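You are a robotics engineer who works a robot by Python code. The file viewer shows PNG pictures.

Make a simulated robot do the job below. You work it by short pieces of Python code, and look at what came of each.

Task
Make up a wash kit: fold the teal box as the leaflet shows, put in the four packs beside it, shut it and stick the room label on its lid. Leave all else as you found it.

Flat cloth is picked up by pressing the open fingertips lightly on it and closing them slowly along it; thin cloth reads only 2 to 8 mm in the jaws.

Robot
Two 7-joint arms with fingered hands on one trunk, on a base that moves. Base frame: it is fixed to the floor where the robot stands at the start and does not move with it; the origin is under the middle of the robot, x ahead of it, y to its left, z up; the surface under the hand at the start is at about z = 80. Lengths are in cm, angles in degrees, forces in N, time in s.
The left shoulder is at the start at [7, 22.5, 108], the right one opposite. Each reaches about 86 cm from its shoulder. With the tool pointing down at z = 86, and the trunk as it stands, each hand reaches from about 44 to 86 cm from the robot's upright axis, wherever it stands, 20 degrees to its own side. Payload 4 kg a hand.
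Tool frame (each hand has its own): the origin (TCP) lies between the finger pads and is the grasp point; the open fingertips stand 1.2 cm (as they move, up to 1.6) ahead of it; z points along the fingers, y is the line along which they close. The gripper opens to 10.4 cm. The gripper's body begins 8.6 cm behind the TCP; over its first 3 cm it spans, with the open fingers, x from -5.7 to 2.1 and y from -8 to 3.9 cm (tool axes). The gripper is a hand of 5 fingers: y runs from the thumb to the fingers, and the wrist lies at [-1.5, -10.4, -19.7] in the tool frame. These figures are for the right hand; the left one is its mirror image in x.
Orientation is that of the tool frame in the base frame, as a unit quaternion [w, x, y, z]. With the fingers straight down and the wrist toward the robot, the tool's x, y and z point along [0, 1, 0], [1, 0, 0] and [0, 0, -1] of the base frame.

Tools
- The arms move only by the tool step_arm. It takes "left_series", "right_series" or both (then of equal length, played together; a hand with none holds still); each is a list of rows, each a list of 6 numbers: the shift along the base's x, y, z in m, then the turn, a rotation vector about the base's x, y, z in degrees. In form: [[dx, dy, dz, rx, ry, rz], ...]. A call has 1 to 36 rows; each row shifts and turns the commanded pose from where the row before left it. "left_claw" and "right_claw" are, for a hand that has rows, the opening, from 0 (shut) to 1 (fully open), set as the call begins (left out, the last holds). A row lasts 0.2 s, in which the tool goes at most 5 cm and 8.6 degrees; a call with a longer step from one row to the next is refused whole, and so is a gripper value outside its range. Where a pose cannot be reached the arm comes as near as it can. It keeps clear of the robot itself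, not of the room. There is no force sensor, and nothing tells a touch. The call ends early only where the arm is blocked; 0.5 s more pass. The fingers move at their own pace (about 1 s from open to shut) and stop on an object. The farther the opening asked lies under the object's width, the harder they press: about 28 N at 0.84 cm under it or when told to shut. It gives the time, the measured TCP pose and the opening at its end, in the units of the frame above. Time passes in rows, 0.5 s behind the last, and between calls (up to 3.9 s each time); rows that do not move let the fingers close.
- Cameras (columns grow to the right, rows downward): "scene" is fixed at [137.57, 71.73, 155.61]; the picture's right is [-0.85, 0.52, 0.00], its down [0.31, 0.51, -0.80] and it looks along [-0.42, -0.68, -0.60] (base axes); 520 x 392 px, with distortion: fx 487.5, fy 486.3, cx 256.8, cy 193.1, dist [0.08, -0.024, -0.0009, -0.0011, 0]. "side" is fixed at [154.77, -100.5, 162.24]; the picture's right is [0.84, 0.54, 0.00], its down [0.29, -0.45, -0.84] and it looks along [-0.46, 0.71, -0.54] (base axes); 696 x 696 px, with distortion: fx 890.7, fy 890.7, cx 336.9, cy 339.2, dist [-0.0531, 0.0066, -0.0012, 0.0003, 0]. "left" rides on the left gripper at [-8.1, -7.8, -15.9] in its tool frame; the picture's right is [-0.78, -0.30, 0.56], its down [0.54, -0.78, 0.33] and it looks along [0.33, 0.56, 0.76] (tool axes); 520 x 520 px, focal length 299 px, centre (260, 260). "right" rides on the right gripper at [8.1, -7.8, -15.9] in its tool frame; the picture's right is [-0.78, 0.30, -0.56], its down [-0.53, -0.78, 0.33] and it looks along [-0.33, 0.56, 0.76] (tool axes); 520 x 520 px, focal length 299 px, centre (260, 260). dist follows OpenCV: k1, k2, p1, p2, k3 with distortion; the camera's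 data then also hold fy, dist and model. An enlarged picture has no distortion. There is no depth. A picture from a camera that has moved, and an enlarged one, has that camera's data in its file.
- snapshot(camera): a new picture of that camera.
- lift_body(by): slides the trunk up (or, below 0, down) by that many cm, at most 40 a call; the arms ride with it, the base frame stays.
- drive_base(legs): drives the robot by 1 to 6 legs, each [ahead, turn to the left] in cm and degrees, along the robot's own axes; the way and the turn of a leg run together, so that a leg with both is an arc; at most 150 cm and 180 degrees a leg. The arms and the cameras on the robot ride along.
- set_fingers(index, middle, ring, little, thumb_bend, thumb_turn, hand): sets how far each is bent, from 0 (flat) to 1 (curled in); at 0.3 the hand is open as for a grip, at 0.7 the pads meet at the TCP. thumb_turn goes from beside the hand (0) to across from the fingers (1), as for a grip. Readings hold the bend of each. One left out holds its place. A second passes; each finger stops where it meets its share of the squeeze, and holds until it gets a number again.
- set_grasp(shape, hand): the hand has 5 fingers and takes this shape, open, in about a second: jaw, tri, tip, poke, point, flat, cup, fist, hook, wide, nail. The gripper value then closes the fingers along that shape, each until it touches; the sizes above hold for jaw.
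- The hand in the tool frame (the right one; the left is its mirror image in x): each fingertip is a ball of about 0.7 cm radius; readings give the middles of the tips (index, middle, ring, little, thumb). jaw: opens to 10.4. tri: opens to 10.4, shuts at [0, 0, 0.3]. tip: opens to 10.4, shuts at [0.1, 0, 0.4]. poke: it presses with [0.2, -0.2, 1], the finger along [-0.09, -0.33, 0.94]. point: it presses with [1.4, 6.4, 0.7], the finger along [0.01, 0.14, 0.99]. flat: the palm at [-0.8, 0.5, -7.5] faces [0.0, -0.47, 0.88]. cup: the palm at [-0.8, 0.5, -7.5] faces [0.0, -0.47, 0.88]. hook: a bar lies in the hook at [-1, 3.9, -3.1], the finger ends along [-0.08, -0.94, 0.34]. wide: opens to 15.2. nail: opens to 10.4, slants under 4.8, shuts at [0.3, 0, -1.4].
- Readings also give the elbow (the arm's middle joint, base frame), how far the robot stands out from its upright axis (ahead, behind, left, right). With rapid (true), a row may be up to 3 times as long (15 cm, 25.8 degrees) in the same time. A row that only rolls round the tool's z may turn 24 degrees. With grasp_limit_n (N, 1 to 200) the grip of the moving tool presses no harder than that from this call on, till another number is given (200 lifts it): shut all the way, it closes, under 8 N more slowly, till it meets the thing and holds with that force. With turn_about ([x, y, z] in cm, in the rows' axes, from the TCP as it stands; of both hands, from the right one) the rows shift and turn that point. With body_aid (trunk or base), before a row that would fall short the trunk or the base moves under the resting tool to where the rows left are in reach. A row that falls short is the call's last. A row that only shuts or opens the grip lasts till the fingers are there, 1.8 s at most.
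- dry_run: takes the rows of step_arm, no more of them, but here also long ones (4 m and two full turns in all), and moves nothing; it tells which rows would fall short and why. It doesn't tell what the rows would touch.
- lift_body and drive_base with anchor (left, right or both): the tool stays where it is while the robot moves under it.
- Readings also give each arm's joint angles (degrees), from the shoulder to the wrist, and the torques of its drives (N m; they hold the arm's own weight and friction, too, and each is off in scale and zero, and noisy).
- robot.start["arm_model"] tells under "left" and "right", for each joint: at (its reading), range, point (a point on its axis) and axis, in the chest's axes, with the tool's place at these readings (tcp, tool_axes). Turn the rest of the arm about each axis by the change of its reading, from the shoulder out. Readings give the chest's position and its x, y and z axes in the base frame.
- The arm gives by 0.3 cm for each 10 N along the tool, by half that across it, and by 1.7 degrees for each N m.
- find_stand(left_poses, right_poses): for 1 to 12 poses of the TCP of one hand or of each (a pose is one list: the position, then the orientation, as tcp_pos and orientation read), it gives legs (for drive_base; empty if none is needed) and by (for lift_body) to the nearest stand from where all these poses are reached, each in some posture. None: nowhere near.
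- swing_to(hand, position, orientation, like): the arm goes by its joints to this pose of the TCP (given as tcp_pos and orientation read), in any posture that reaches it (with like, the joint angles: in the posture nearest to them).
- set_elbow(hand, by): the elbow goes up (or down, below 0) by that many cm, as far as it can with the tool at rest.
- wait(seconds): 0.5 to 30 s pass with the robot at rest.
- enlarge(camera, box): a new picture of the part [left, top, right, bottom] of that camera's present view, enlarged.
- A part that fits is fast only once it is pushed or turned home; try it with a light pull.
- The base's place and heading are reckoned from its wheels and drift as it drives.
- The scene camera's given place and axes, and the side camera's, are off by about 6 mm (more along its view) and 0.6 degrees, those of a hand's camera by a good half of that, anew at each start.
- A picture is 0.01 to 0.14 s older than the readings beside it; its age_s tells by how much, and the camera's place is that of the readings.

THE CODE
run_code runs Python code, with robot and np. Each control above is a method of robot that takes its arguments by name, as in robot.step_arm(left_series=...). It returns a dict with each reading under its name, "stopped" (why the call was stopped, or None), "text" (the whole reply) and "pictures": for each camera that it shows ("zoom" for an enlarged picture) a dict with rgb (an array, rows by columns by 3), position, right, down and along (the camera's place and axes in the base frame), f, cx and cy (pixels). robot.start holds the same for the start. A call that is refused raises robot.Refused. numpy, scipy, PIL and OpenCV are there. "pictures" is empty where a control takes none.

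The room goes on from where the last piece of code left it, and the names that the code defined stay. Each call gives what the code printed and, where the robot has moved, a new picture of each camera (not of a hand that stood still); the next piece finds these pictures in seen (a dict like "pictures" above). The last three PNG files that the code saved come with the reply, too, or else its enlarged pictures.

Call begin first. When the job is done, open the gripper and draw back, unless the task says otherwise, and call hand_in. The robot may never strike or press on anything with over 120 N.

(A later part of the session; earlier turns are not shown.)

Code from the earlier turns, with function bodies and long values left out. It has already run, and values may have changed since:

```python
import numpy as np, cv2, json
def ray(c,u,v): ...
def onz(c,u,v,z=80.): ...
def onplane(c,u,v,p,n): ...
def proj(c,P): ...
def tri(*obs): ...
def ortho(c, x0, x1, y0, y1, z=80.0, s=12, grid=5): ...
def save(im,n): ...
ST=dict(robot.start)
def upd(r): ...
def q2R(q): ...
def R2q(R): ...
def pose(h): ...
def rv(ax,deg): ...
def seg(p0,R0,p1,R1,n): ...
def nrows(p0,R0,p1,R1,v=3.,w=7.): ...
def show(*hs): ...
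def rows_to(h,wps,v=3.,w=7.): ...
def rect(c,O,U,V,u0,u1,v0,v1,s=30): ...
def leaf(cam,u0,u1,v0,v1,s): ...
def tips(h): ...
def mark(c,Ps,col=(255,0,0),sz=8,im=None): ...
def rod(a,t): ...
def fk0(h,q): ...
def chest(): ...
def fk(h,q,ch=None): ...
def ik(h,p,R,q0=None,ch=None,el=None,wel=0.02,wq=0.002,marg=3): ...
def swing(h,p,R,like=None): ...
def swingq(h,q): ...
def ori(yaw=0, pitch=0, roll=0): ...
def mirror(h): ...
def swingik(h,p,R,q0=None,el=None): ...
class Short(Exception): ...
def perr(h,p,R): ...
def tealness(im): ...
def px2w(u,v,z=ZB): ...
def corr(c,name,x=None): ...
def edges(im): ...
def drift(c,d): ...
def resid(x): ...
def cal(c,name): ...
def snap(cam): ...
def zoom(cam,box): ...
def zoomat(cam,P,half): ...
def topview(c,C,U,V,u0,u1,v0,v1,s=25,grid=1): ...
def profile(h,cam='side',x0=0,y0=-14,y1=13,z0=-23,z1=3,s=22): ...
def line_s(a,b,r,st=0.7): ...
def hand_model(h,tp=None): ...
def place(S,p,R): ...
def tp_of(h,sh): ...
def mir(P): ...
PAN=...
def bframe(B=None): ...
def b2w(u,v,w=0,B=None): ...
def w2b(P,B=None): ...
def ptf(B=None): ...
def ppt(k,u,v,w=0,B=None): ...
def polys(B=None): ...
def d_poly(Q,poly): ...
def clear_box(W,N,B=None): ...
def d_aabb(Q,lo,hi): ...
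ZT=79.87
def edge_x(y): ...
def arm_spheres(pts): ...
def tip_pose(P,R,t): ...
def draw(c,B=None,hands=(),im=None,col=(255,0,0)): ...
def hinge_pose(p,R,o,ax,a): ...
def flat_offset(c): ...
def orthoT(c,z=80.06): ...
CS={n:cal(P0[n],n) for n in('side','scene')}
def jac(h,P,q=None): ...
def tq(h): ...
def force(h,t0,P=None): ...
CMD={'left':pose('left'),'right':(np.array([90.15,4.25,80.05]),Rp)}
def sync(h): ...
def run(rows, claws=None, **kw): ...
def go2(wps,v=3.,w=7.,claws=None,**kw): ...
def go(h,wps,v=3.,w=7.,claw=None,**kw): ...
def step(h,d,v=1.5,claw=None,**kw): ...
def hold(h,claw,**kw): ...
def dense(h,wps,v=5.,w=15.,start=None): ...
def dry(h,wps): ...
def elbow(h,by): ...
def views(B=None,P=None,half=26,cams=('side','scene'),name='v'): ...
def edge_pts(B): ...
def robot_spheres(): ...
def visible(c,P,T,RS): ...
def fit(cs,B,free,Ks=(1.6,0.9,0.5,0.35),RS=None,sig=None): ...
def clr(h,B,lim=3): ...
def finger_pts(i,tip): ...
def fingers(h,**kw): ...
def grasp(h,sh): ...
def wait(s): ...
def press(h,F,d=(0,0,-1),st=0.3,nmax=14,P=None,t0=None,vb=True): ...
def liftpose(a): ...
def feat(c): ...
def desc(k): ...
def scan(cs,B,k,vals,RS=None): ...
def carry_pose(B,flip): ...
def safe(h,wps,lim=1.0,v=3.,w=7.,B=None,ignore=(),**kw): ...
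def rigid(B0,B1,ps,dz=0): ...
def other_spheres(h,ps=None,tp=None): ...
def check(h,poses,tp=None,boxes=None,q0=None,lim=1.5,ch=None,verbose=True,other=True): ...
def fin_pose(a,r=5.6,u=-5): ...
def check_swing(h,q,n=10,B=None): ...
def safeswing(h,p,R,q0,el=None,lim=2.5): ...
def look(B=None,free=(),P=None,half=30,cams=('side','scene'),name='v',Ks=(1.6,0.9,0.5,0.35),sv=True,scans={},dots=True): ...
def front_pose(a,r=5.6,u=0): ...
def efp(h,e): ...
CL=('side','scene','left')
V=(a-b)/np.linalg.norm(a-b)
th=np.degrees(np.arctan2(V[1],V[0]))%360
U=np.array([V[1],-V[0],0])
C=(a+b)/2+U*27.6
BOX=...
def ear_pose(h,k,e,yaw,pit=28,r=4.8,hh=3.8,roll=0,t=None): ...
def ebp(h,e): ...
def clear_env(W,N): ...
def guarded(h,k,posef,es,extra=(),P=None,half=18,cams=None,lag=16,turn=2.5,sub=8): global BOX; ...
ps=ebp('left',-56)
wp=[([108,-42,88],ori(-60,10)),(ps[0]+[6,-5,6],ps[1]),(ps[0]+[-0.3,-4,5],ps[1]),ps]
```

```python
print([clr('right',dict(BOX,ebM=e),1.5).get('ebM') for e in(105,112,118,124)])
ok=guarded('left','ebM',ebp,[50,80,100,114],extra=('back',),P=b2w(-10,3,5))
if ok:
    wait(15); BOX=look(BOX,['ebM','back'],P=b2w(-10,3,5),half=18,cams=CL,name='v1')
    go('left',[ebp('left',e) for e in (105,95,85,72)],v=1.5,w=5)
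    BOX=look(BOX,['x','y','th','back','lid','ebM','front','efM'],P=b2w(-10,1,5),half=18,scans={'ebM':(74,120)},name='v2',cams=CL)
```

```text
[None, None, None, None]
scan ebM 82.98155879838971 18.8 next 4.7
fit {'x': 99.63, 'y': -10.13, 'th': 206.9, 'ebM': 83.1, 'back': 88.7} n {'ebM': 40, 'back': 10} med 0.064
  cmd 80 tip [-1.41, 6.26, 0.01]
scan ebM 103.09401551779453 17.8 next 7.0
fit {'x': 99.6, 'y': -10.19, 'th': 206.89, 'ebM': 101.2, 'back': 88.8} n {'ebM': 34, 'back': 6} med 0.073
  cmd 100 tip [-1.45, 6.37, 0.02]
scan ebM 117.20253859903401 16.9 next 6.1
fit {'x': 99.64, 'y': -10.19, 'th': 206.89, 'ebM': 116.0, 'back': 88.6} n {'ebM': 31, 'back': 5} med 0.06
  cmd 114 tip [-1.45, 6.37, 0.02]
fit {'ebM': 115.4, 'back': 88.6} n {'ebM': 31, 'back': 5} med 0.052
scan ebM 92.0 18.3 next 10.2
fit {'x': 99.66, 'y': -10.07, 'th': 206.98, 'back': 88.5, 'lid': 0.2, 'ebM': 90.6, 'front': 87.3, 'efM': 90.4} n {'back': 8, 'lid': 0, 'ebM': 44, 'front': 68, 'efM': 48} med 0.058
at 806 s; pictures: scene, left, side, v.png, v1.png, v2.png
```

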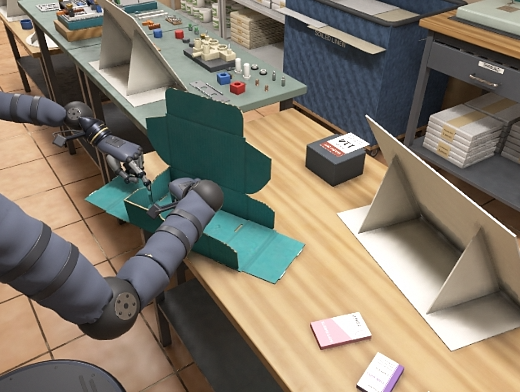

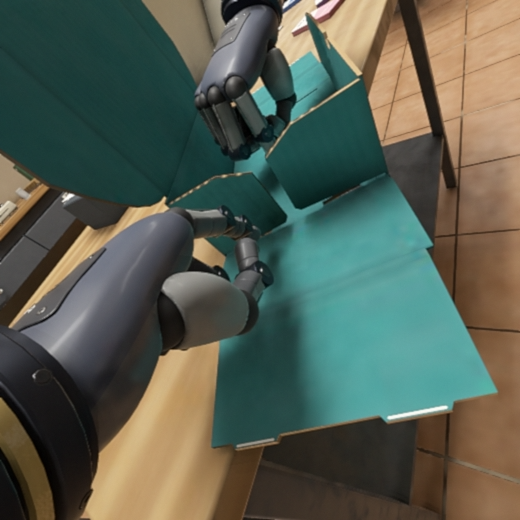

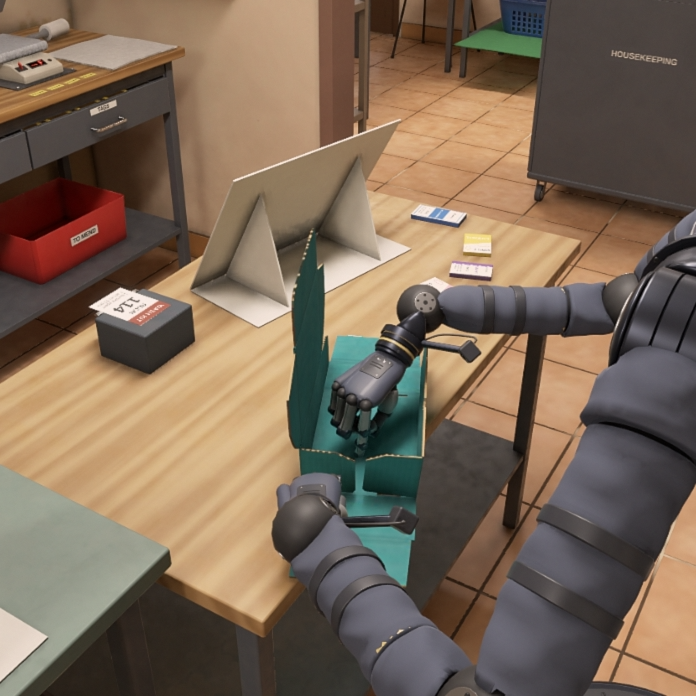

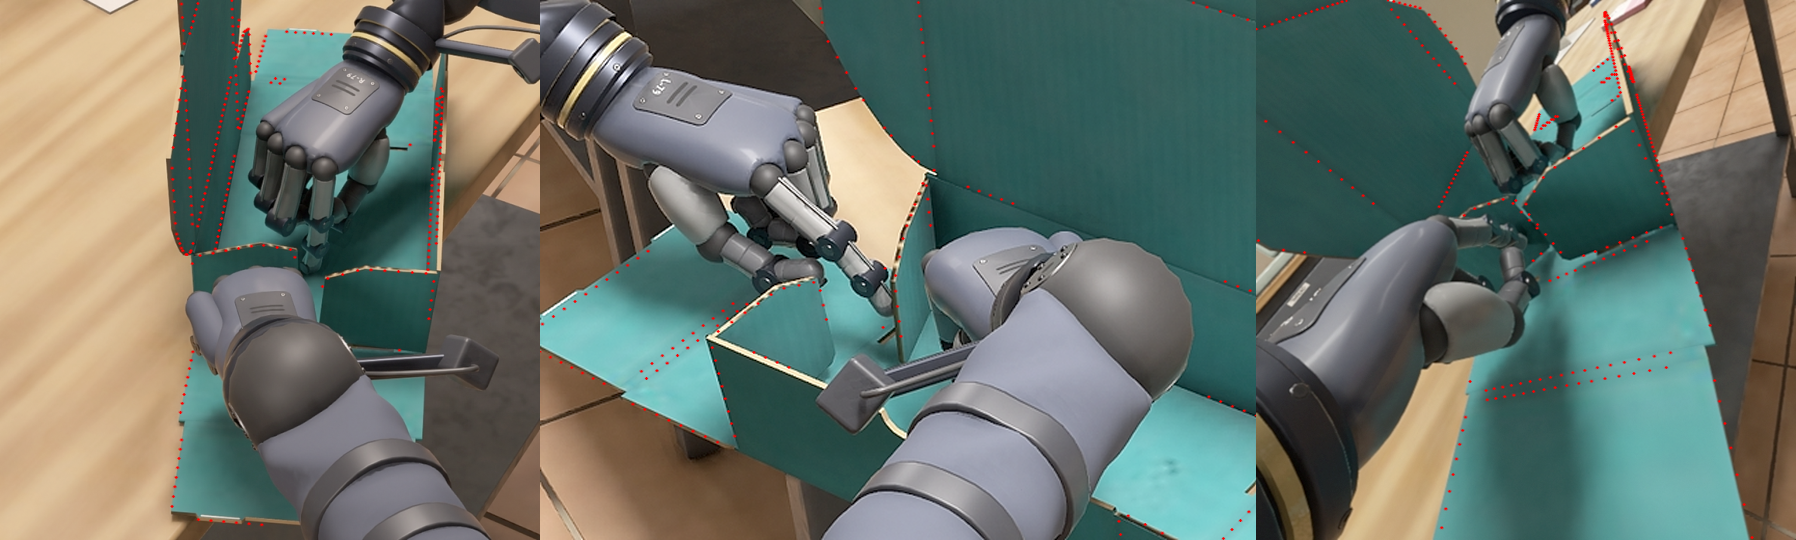

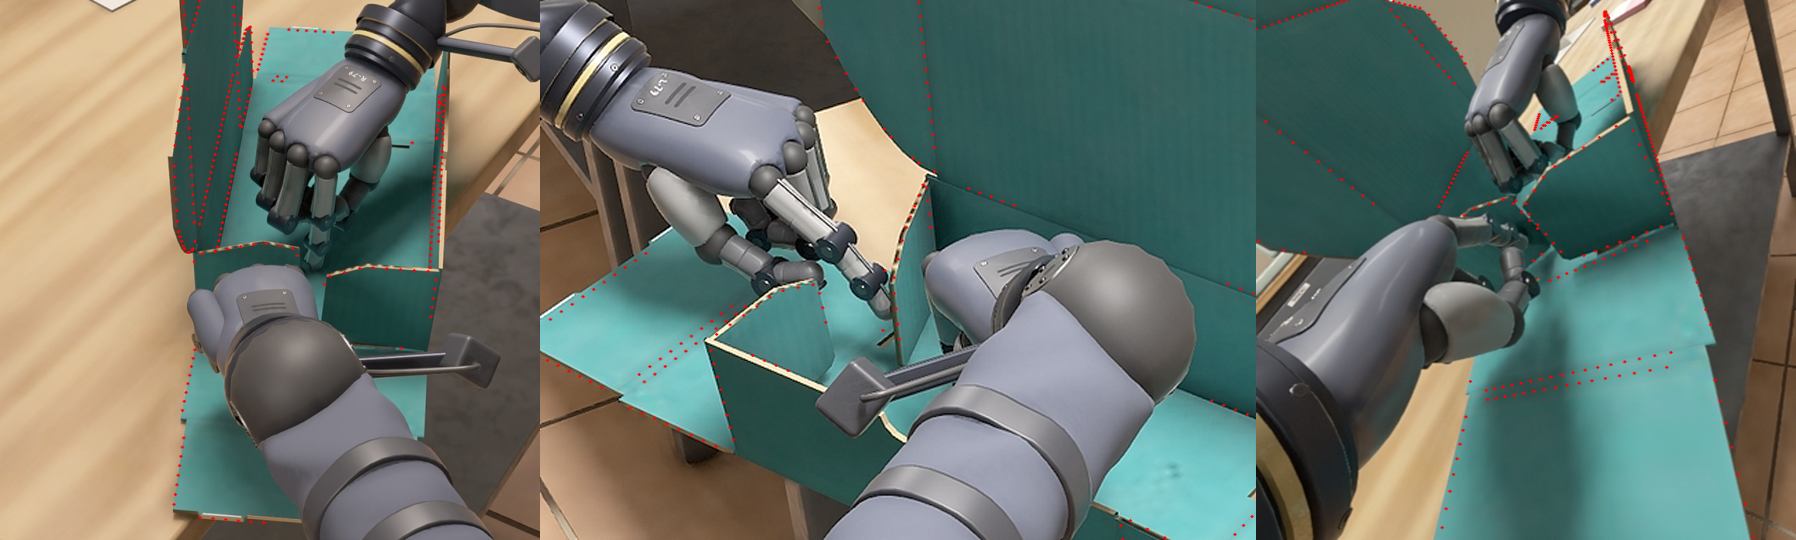

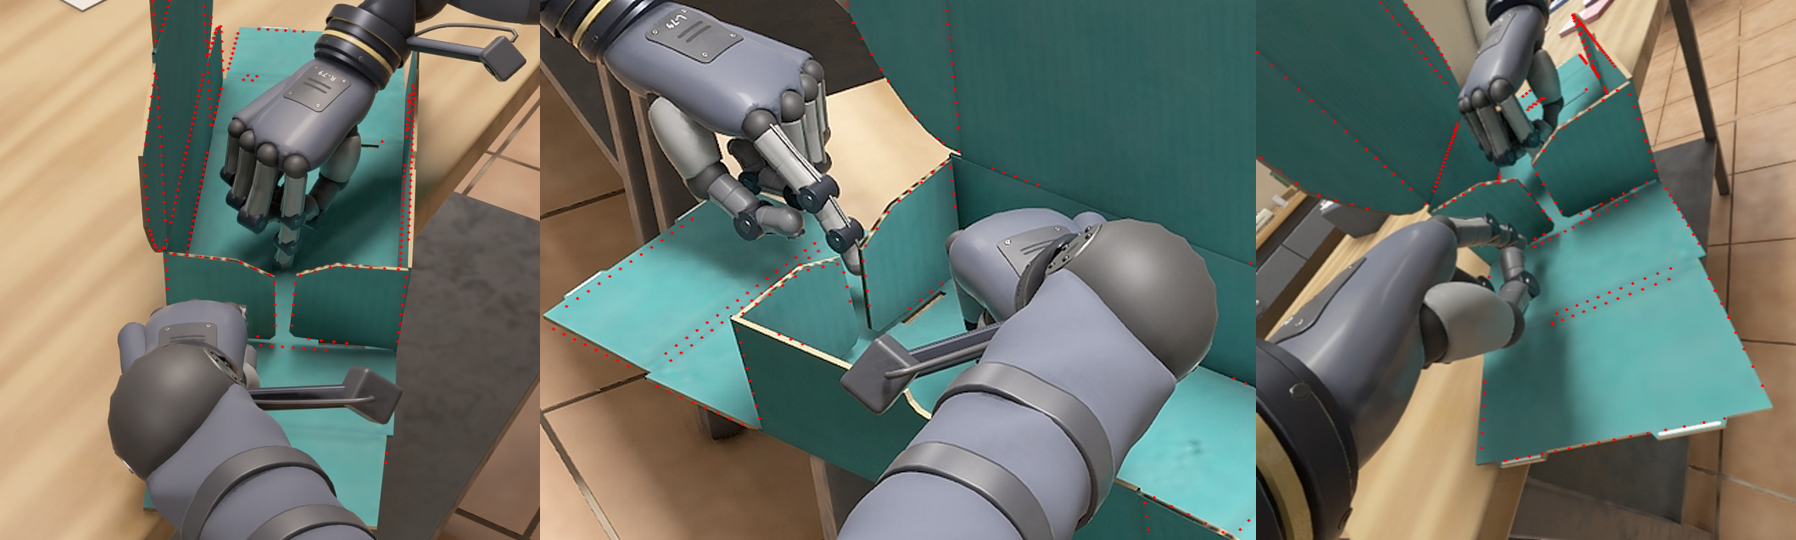

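```python
U_=bframe()[1][:,0]
safe('left',[(CMD['left'][0]-U_*6+[0,0,3],None),([112,-36,92],ori(-35,5))],lim=0.5)
step('right',[0,0,3.5]); sync('right')
safe('right',[(CMD['right'][0]+[1,1,8],None),([108,10,96],ori(60,15))],lim=0.6)
grasp('left','jaw'); hold('left',0.45); grasp('right','point')
def wall_grip(B,u=-4.5,hh=5.3):
    R,t=ptf(B)['front']; y=R[:,2]; z=R[:,1]; Rt=np.stack([np.cross(y,z),y,z],1); return (R@np.array([u,-7.7-hh,0])+t,Rt)
BOX=look(BOX,['x','y','th','back','lid','front','sideM','sideP'],P=b2w(0,1,5),half=28)
pg,Rg=wall_grip(BOX); print(pg,Rg)
B1=dict(BOX,x=99.0,y=-11.5,th=156)
show('left')
wp=[(pg+[2,-6,10],ori(0,0)),(pg+[0,0,6],Rg),(pg,Rg)]
r=check('left',dense('left',wp,6,20),lim=2); r=check('left',[rigid(BOX,B,(pg,Rg)) for B in(dict(B1,th=180),B1)],boxes=[dict(B1,th=180),B1],q0=r[-1][0],lim=2); dry('left',wp)
```

```text
fit {'x': 99.69, 'y': -10.21, 'th': 206.95, 'back': 87.9, 'lid': 1.4, 'front': 87.9, 'sideM': 1.6, 'sideP': 0.6} n {'back': 4, 'lid': 0, 'front': 20, 'sideM': 6, 'sideP': 14} med 0.038
[108.76 -10.64  85.3 ] [[ 0.45 -0.89 -0.03]
 [-0.89 -0.45 -0.02]
 [ 0.    0.04 -1.  ]]
left [112.21 -36.01  92.15] z [-0.07  0.05 -1.  ] y [-0.82  0.57  0.08] w 4.56 J [-18.9, 44.0, 9.1, 136.9, -126.4, 68.9, 172.7] el [148.26, -56.64, 101.06]
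0 [111.7 -31.2  92.8] ik 0.4 [  -8   15    6  141 -149   93  169] el [145. -42.  92.] {}
1 [111.4 -26.3  93.6] ik 3.0 [  -4    2    1  141 -161   99  169] el [143. -34.  91.] {}
2 [111.1 -21.5  94.5] ik 8.2 [  -6   -5    2  141 -161   97  169] el [144. -30.  91.] {}
3 [110.8 -16.6  95.3] ik 13.5 [ -10  -12    1  141 -161   92  169] el [146. -26.  92.] {}
4 [109.8 -13.6  93.3] ik 17.8 [ -22  -20    1  138 -161   72  169] el [152. -22.  95.] {}
5 [108.8 -10.6  91.3] ik 21.9 [ -32  -20   -6  131 -161   46  169] el [157. -22.  97.] {}
6 [108.8 -10.6  85.3] ik 20.1 [ -32  -20   -5  121 -161   38  169] el [157. -22.  97.] {}
0 [106.9 -16.   85.3] ik 11.9 [ -19  -20    3  124 -161   61  154] el [151. -22.  94.] {}
1 [104.4 -18.8  85.3] ik 3.7 [   0    4  -12  118 -161   79  169] el [140. -35.  91.] {}
['left hand would fall short: row 1, 2, 3 (row 1: joint 4, 5, 7 at its end (1 is at the shoulder); short by 11.4 cm and 21.0 degrees; another posture of the arm reaches the last pose; with body_aid the robot looks for a place from which the rows are in reach)']
at 817 s; pictures: scene, right, left, side, v.png
```

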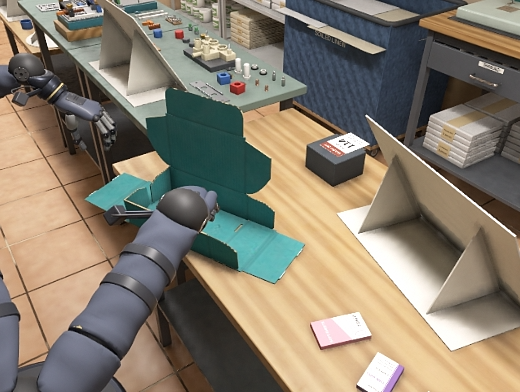

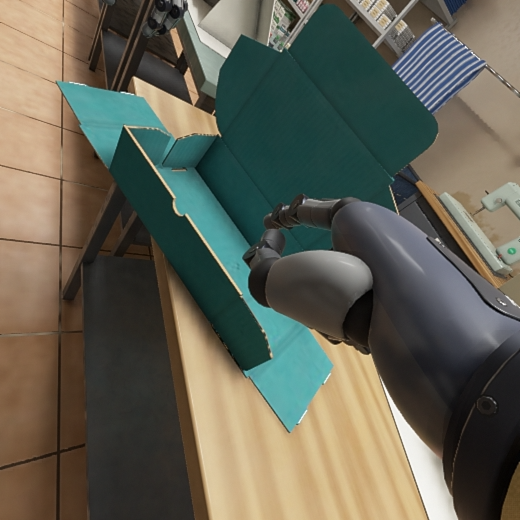

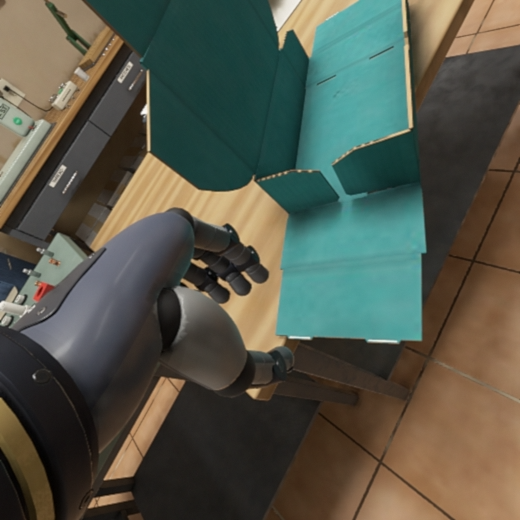

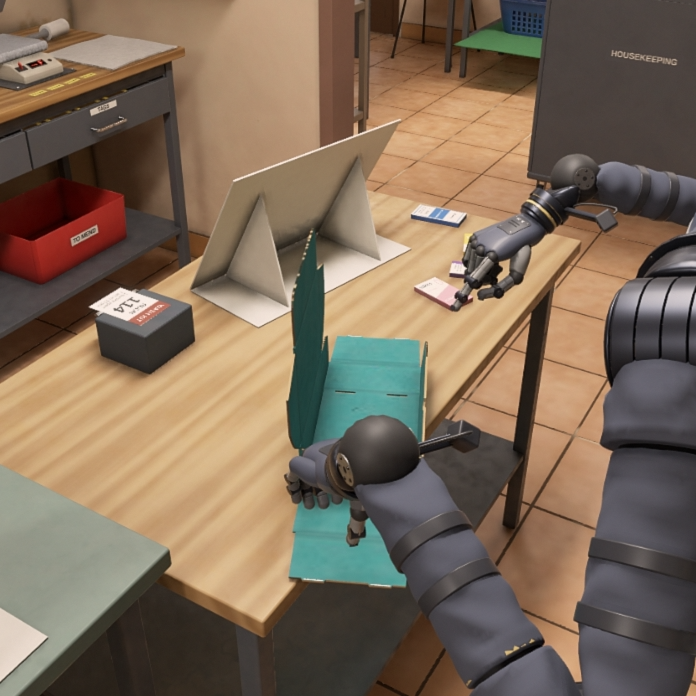

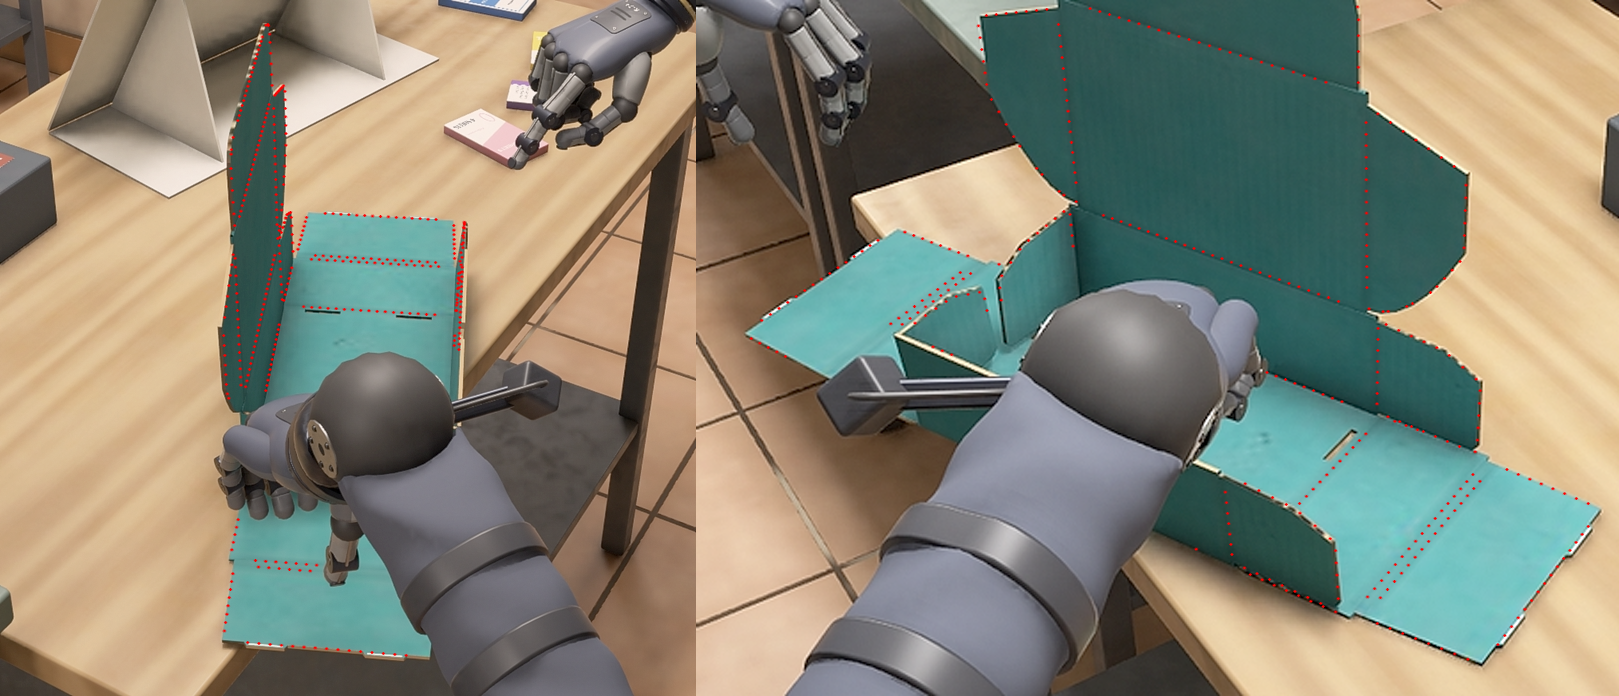

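```python
safe('left',[([112,-46,102],ori(-45,20))]); show('left')
safeswing('left',[112,-42,100],ori(-35,15),[-10,45,10,130,60,-65,-10],lim=4)
wp=[(pg+[2,-8,10],ori(0,0)),(pg+[0,0,6],Rg),(pg,Rg)]
r=check('left',dense('left',wp,6,20),lim=2); r=check('left',[rigid(BOX,B,(pg,Rg)) for B in(dict(B1,th=180),B1)],boxes=[dict(B1,th=180),B1],q0=r[-1][0],lim=2); dry('left',wp)
```

```text
left [112.25 -46.06 101.85] z [-0.24  0.24 -0.94] y [-0.67  0.66  0.34] w 4.56 J [-25.3, 44.2, 43.1, 125.7, -84.1, 74.1, 140.6] el [150.94, -57.24, 103.32]
swing [-23.  41.  35. 136.  76. -73. -21.] 0.0 [150.44 -55.71 101.22] {}
left [111.93 -41.94  99.96] z [-0.21  0.15 -0.97] y [-0.79  0.55  0.26] w 4.58 J [-23.8, 41.2, 35.1, 136.2, 76.3, -71.6, -20.5] el [150.73, -56.0, 101.58]
0 [111.6 -36.1  98.8] ik 2.0 [-12  35  19 141  57 -80  -4] el [146. -53.  98.] {}
1 [111.3 -30.3  97.6] ik 4.3 [   2   13    5  141   30 -102   -2] el [139. -41.  92.] {}
2 [111.1 -24.5  96.5] ik 3.0 [   2   -6  -12  141   -6 -107   -1] el [139. -30.  92.] {}
3 [110.8 -18.6  95.3] ik 0.0 [   0  -10  -28  138  -25 -106   11] el [141. -27.  92.] {}
4 [109.8 -14.6  93.3] ik 0.0 [  -2  -15  -36  128  -41 -102   27] el [142. -24.  93.] {}
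5 [108.8 -10.6  91.3] ik 0.0 [  -1  -20  -41  115  -52 -101   44] el [141. -21.  94.] {}
6 [108.8 -10.6  85.3] ik 0.0 [ -4 -16 -40 110 -50 -93  51] el [143. -23.  93.] {}
0 [106.9 -16.   85.3] ik 0.0 [ -1   1 -33 121 -20 -85  29] el [141. -33.  91.] {}
1 [104.4 -18.8  85.3] ik 0.0 [  5  14 -27 120  10 -79   9] el [138. -40.  92.] {}
['left hand would fall short: row 1, 2, 3, 4 (row 1: joint 4 at its end (1 is at the shoulder); short by 6.8 cm and 10.0 degrees; another posture of the arm reaches the last pose; with body_aid the robot looks for a place from which the rows are in reach)']
at 823 s; pictures: scene, right, left, side
```

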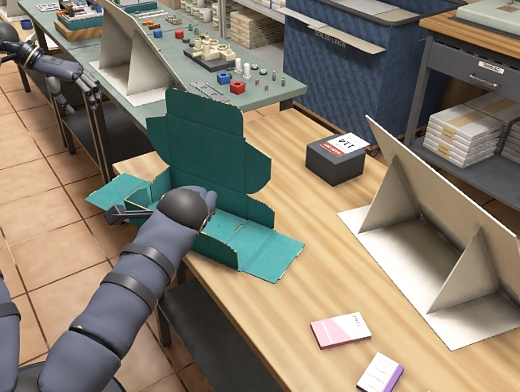

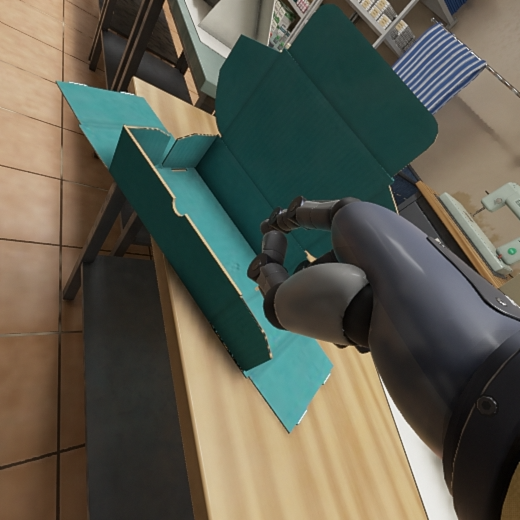

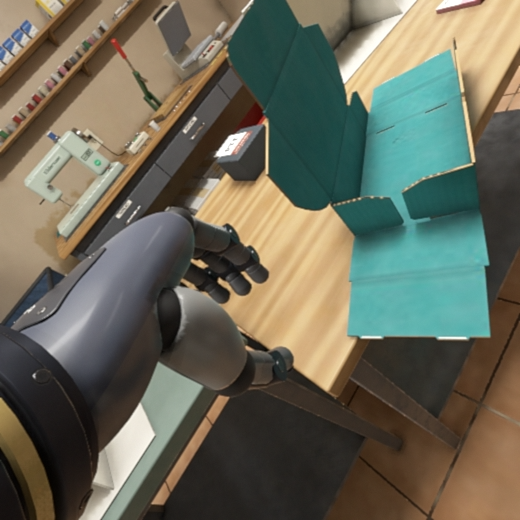

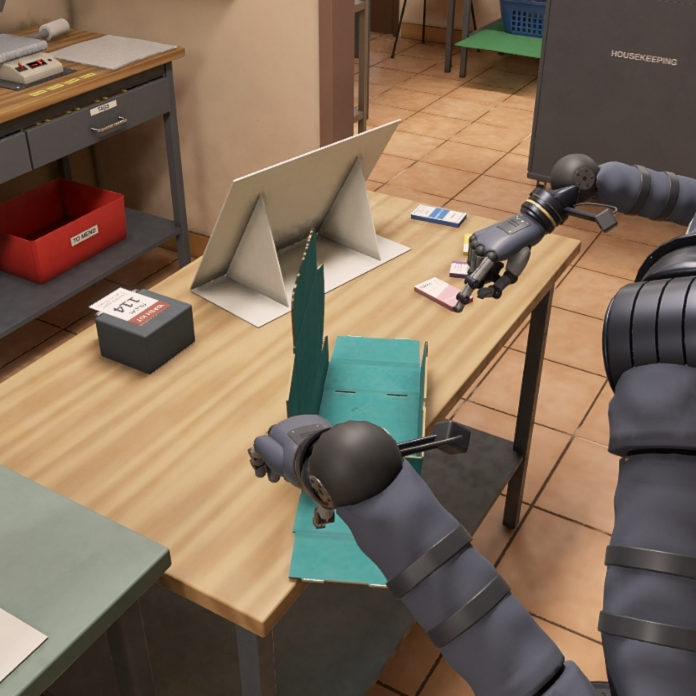

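```python
wp=[([109,-34,93],ori(-25,3)),([108,-22,92],ori(0,0)),(pg+[0,0,6],Rg),(pg,Rg)]
dry('left',wp); safe('left',wp,lim=0.8); show('left')
hold('left',0.12,grasp_limit_n=8); hold('left',0.0,grasp_limit_n=8); wait(0.5); print(ST['left_fingertips'])
Bg=dict(BOX); g0=CMD['left']
def lerpB(B0,B1,t): return dict(B0,**{k:B0[k]+(B1[k]-B0[k])*t for k in('x','y','th')})
go('left',[rigid(Bg,lerpB(Bg,B1,t),g0,0.25) for t in(0,.25,.5)],v=0.8,w=3)
BOX=look(lerpB(Bg,B1,.5),['x','y','th','back','front'],P=b2w(0,1,5),half=28,Ks=(2.5,1.5,.8,.4),name='v1')
if abs(BOX['th']-lerpB(Bg,B1,.5)['th'])<6:
    go('left',[rigid(Bg,lerpB(Bg,B1,t),g0,0.25) for t in(.75,1)]+[rigid(Bg,B1,g0,0)],v=0.8,w=3)
    hold('left',0.15,grasp_limit_n=200); hold('left',0.45); step('left',[0,0,7],v=2.5)
    BOX=look(dict(BOX,x=B1['x'],y=B1['y'],th=B1['th']),['x','y','th','back','lid','front','efM','ebM'],P=b2w(0,1,5),half=28,Ks=(2.5,1.5,.8,.4),name='v2')
```

```text
['every row is in reach']
left [108.99 -10.49  85.71] z [-0.03 -0.02 -1.  ] y [-0.9  -0.44  0.03] w 4.58 J [11.7, -1.7, -54.0, 109.9, -31.6, -108.4, 67.7] el [134.96, -30.83, 92.08]
[[-0.6, 0.45, 0.28], [1.11, 0.59, 0.37], [2.84, 0.37, 0.05], [4.11, 0.42, -1.28], [-0.01, -0.92, 0.3]]
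fit {'x': 99.88, 'y': -12.97, 'th': 186.72, 'back': 87.2, 'front': 90.9} n {'back': 9, 'front': 18} med 0.138
fit {'x': 99.79, 'y': -10.89, 'th': 160.75, 'back': 75.6, 'lid': 10.6, 'front': 89.0, 'efM': 52.8, 'ebM': 75.7} n {'back': 1, 'lid': 0, 'front': 22, 'efM': 19, 'ebM': 10} med 0.109
at 838 s; pictures: scene, left, side, v1.png, v2.png
```

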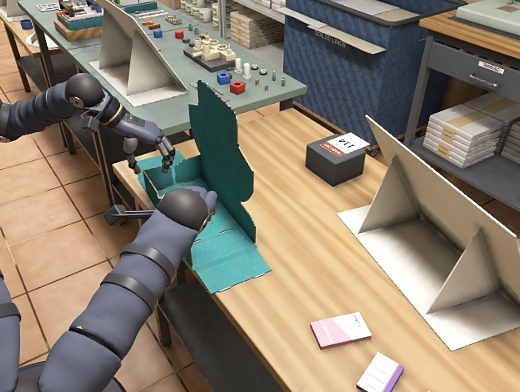

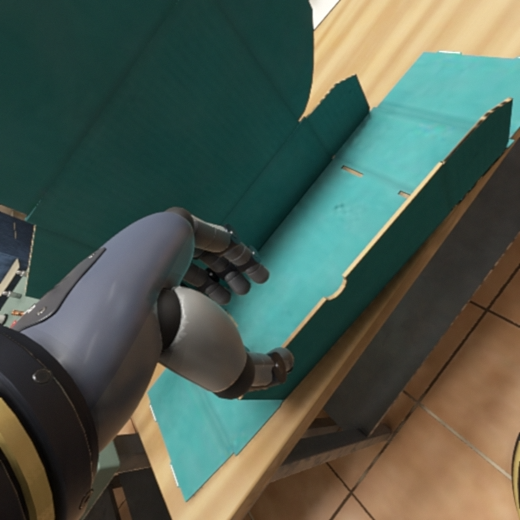

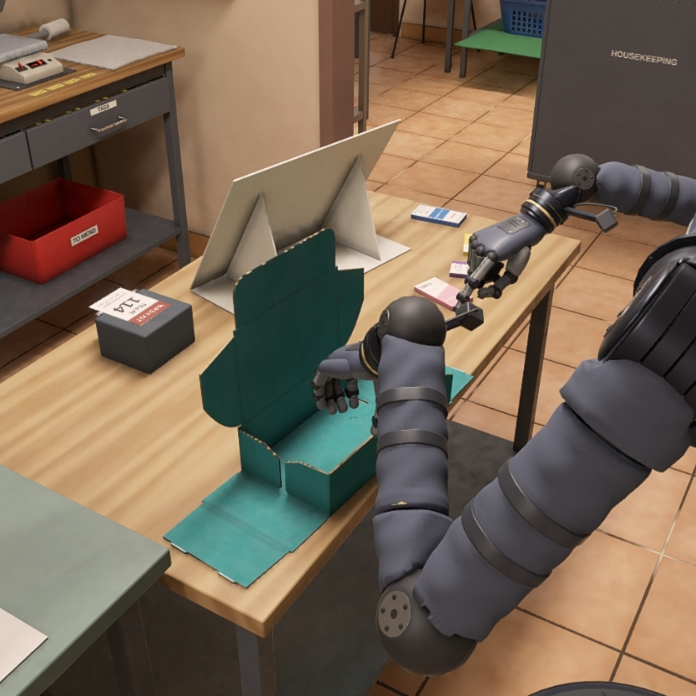

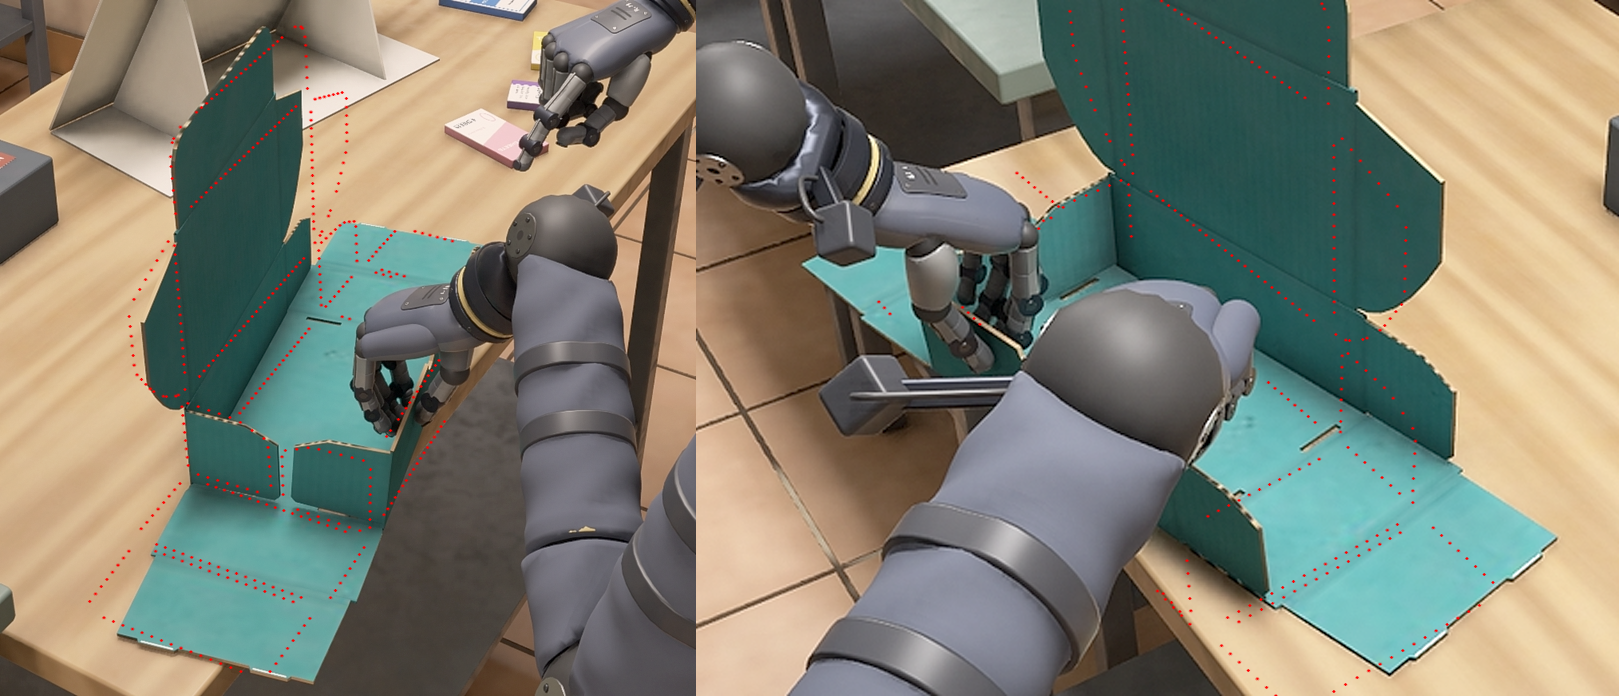

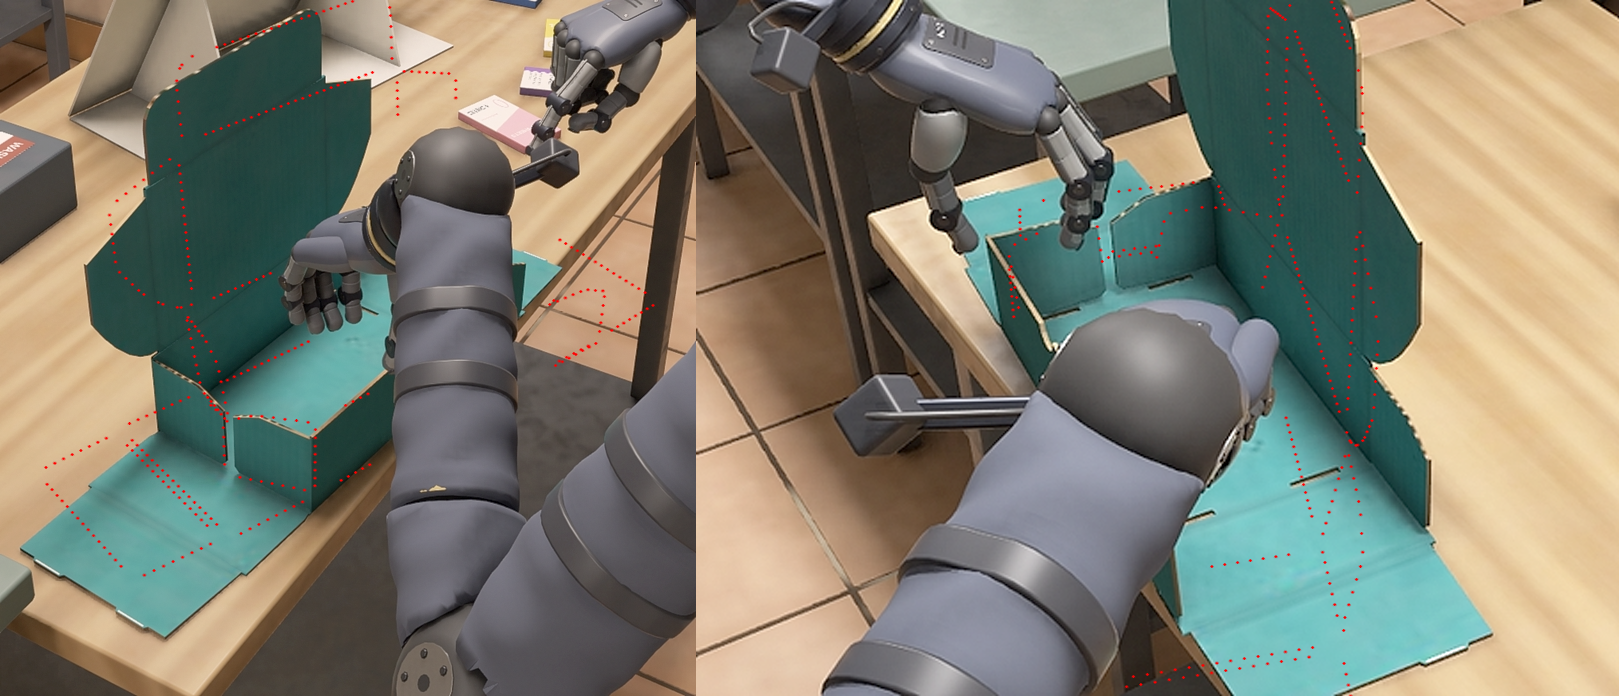

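```python
import inspect
print(BOX)
print(PAN)
for c in ['side','scene','left','right']:
    p=snap(c)
    save(p['rgb'],c+'_now.png') if False else None
show()
```

```text
{'x': 99.78584714274177, 'y': -10.88819673496404, 'th': 160.74960175177304, 'z': 80.0, 'front': 88.97729553054035, 'back': 75.60092356549181, 'lid': 10.557888543083447, 'tuck': -0.9517965041829315, 'ebP': 1.3601019426089431, 'efP': -0.972735833167836, 'dustP': 0.9383066001162401, 'sideP': 0.6182187495164176, 'topP': 0.0, 'inP': 0.0, 'ebM': 75.7440734622459, 'efM': 52.80122730712036, 'dustM': 0.9325166156262069, 'sideM': 1.5899774097600845, 'topM': 0.0, 'inM': 0.0}
{'base': (None, [(-12.15, -7.7), (12.15, -7.7), (12.15, 7.7), (-12.15, 7.7)], None, None), 'front': ('base', [(-11.8, -7.7), (11.8, -7.7), (11.8, -15.15), (-11.8, -15.15)], (0, -7.7), (-1, 0)), 'back': ('base', [(-11.8, 7.7), (11.8, 7.7), (11.8, 15.25), (-11.8, 15.25)], (0, 7.7), (1, 0)), 'lid': ('back', [(-11, 15.25), (11, 15.25), (11, 30.15), (-11, 30.15)], (0, 15.25), (1, 0)), 'tuck': ('lid', [(-10.5, 30.15), (10.5, 30.15), (10.5, 35.2), (10, 36.4), (8.7, 36.95), (-8.7, 36.95), (-10, 36.4), (-10.5, 35.2)], (0, 30.15), (1, 0)), 'ebP': ('back', [(11.8, 7.95), (18.6, 7.95), (19, 8.4), (19, 13.3), (16.5, 14.55), (11.8, 14.9)], (11.8, 0), (0, -1)), 'efP': ('front', [(11.8, -7.95), (18.6, -7.95), (19, -8.4), (19, -13.3), (16.5, -14.55), (11.8, -14.9)], (11.8, 0), (0, -1)), 'dustP': ('lid', [(11, 15.5), (12.3, 15.75), (14, 16.9), (15.6, 18.6), (17.55, 21.65), (17.55, 27.15), (11, 29.45)], (11, 0), (0, -1)), 'sideP': ('base', [(12.15, -7.8), (19.65, -7.8), (19.65, 7.8), (12.15, 7.8)], (12.15, 0), (0, -1)), 'topP': ('sideP', [(19.65, -7.4), (20.3, -7.4), (20.3, 7.4), (19.65, 7.4)], (19.65, 0), (0, -1)), 'inP': ('topP', [(20.3, -7.4), (27.6, -7.1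), (27.6, 7.1), (20.3, 7.4)], (20.3, 0), (0, -1)), 'ebM': ('back', [(-11.8, 7.95), (-18.6, 7.95), (-19, 8.4), (-19, 13.3), (-16.5, 14.55), (-11.8, 14.9)], (-11.8, 0), (0, 1)), 'efM': ('front', [(-11.8, -7.95), (-18.6, -7.95), (-19, -8.4), (-19, -13.3), (-16.5, -14.55), (-11.8, -14.9)], (-11.8, 0), (0, 1)), 'dustM': ('lid', [(-11, 15.5), (-12.3, 15.75), (-14, 16.9), (-15.6, 18.6), (-17.55, 21.65), (-17.55, 27.15), (-11, 29.45)], (-11, 0), (0, 1)), 'sideM': ('base', [(-12.15, -7.8), (-19.65, -7.8), (-19.65, 7.8), (-12.15, 7.8)], (-12.15, 0), (0, 1)), 'topM': ('sideM', [(-19.65, -7.4), (-20.3, -7.4), (-20.3, 7.4), (-19.65, 7.4)], (-19.65, 0), (0, 1)), 'inM': ('topM', [(-20.3, -7.4), (-27.6, -7.1), (-27.6, 7.1), (-20.3, 7.4)], (-20.3, 0), (0, 1))}
left [104.4  -19.16  92.31] z [-0.03  0.01 -1.  ] y [-0.91  0.41  0.03] w 4.58 J [23.7, 28.9, -40.9, 126.9, 22.0, -86.5, 29.9] el [129.02, -47.99, 97.78]
right [108.18   9.73  95.89] z [-0.13 -0.23 -0.97] y [-0.48 -0.84  0.26] w 9.57 J [1.4, 58.8, -9.1, 125.6, 84.3, -55.4, -30.3] el [140.22, 39.77, 107.0]
at 838 s; pictures: none, as the robot has not moved
```

```python
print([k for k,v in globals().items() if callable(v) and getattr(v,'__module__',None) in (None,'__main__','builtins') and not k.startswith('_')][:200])
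c=snap('side')
a=onz(CS['side'],(164,538),80); b=onz(CS['side'],(247,587),80); print(a,b)
V=(a-b);V/=np.linalg.norm(V); th=np.degrees(np.arctan2(V[1],V[0])); U=np.array([V[1],-V[0],0]); C=(a+b)/2+27.6*U; print(th,C)
```

```text
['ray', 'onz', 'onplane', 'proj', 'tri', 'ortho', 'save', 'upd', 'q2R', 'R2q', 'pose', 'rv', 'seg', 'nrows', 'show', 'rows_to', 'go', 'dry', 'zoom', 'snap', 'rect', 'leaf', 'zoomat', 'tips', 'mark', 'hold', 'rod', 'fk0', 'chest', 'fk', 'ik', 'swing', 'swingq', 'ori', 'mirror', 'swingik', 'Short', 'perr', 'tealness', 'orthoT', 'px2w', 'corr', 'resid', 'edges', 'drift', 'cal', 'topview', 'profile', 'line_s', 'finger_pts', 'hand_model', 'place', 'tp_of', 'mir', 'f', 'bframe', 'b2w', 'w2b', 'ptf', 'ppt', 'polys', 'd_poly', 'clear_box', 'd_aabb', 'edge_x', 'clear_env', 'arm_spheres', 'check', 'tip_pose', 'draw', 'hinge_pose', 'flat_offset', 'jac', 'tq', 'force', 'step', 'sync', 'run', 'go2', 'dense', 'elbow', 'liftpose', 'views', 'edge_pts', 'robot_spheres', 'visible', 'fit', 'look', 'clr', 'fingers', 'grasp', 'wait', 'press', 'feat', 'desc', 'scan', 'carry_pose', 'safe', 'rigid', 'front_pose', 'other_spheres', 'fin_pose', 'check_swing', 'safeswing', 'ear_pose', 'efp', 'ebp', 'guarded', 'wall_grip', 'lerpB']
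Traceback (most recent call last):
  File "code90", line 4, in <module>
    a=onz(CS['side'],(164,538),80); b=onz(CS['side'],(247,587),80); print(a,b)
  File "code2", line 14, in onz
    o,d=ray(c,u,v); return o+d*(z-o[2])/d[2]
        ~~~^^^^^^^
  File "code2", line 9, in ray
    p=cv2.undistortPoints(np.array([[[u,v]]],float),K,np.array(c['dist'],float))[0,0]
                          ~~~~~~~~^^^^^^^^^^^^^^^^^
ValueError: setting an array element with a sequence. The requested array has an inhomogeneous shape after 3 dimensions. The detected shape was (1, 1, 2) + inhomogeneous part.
at 838 s; pictures: none, as the robot has not moved
```

```python
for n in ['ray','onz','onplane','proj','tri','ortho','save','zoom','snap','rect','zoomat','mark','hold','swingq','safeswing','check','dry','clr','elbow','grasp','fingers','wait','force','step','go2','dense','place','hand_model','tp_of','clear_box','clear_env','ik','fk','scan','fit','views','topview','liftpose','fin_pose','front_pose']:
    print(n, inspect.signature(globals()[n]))
c=snap('side')
a=onz(CS['side'],164,538,80); b=onz(CS['side'],247,587,80); print(a,b)
V=(a-b);V/=np.linalg.norm(V); th=np.degrees(np.arctan2(V[1],V[0])); U=np.array([V[1],-V[0],0]); C=(a+b)/2+27.6*U; print(th,C)
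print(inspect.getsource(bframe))
B=dict(BOX,x=C[0],y=C[1],th=th,front=88,back=88,lid=1,tuck=0,efM=90,ebM=90,efP=0,ebP=0,dustP=0,dustM=0,sideP=0,sideM=0)
B=look(B,['x','y','th'],half=36,cams=CL)
B=look(B,['x','y','th','front','back','lid','efM','ebM'],half=36,cams=CL,Ks=(0.9,0.5,0.35))
print(B)
```

```text
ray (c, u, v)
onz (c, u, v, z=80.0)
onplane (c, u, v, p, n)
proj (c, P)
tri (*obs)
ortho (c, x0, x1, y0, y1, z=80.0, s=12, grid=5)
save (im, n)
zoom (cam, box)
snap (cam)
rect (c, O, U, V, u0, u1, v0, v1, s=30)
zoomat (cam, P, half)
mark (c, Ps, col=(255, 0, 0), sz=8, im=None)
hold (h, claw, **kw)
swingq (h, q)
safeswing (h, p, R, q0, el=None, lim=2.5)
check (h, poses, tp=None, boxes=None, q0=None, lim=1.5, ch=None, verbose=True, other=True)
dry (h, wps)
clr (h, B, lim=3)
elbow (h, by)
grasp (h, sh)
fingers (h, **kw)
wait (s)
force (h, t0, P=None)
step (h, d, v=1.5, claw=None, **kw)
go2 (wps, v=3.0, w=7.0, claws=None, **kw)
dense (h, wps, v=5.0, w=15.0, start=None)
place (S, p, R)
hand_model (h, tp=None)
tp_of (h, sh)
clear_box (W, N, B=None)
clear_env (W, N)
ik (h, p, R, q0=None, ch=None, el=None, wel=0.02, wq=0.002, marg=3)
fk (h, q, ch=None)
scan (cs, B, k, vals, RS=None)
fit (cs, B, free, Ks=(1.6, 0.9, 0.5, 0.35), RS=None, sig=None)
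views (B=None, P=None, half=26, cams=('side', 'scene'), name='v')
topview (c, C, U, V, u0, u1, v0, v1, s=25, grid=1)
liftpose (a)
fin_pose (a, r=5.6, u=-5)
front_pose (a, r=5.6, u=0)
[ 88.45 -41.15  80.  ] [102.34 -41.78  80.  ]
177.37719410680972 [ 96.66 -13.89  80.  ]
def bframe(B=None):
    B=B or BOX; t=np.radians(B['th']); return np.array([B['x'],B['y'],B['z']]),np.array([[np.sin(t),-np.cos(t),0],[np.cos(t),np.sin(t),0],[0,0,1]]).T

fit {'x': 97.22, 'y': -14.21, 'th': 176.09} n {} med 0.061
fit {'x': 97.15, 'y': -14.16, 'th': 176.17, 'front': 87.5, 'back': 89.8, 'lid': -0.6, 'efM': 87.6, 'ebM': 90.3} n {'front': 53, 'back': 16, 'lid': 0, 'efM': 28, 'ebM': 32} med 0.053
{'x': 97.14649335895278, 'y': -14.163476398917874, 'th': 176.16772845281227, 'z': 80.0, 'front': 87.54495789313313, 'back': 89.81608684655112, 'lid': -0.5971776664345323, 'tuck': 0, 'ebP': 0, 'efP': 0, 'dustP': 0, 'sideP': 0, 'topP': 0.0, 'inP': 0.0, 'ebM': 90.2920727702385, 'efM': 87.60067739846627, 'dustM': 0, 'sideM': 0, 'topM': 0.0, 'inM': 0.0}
at 838 s; pictures: v.png
```

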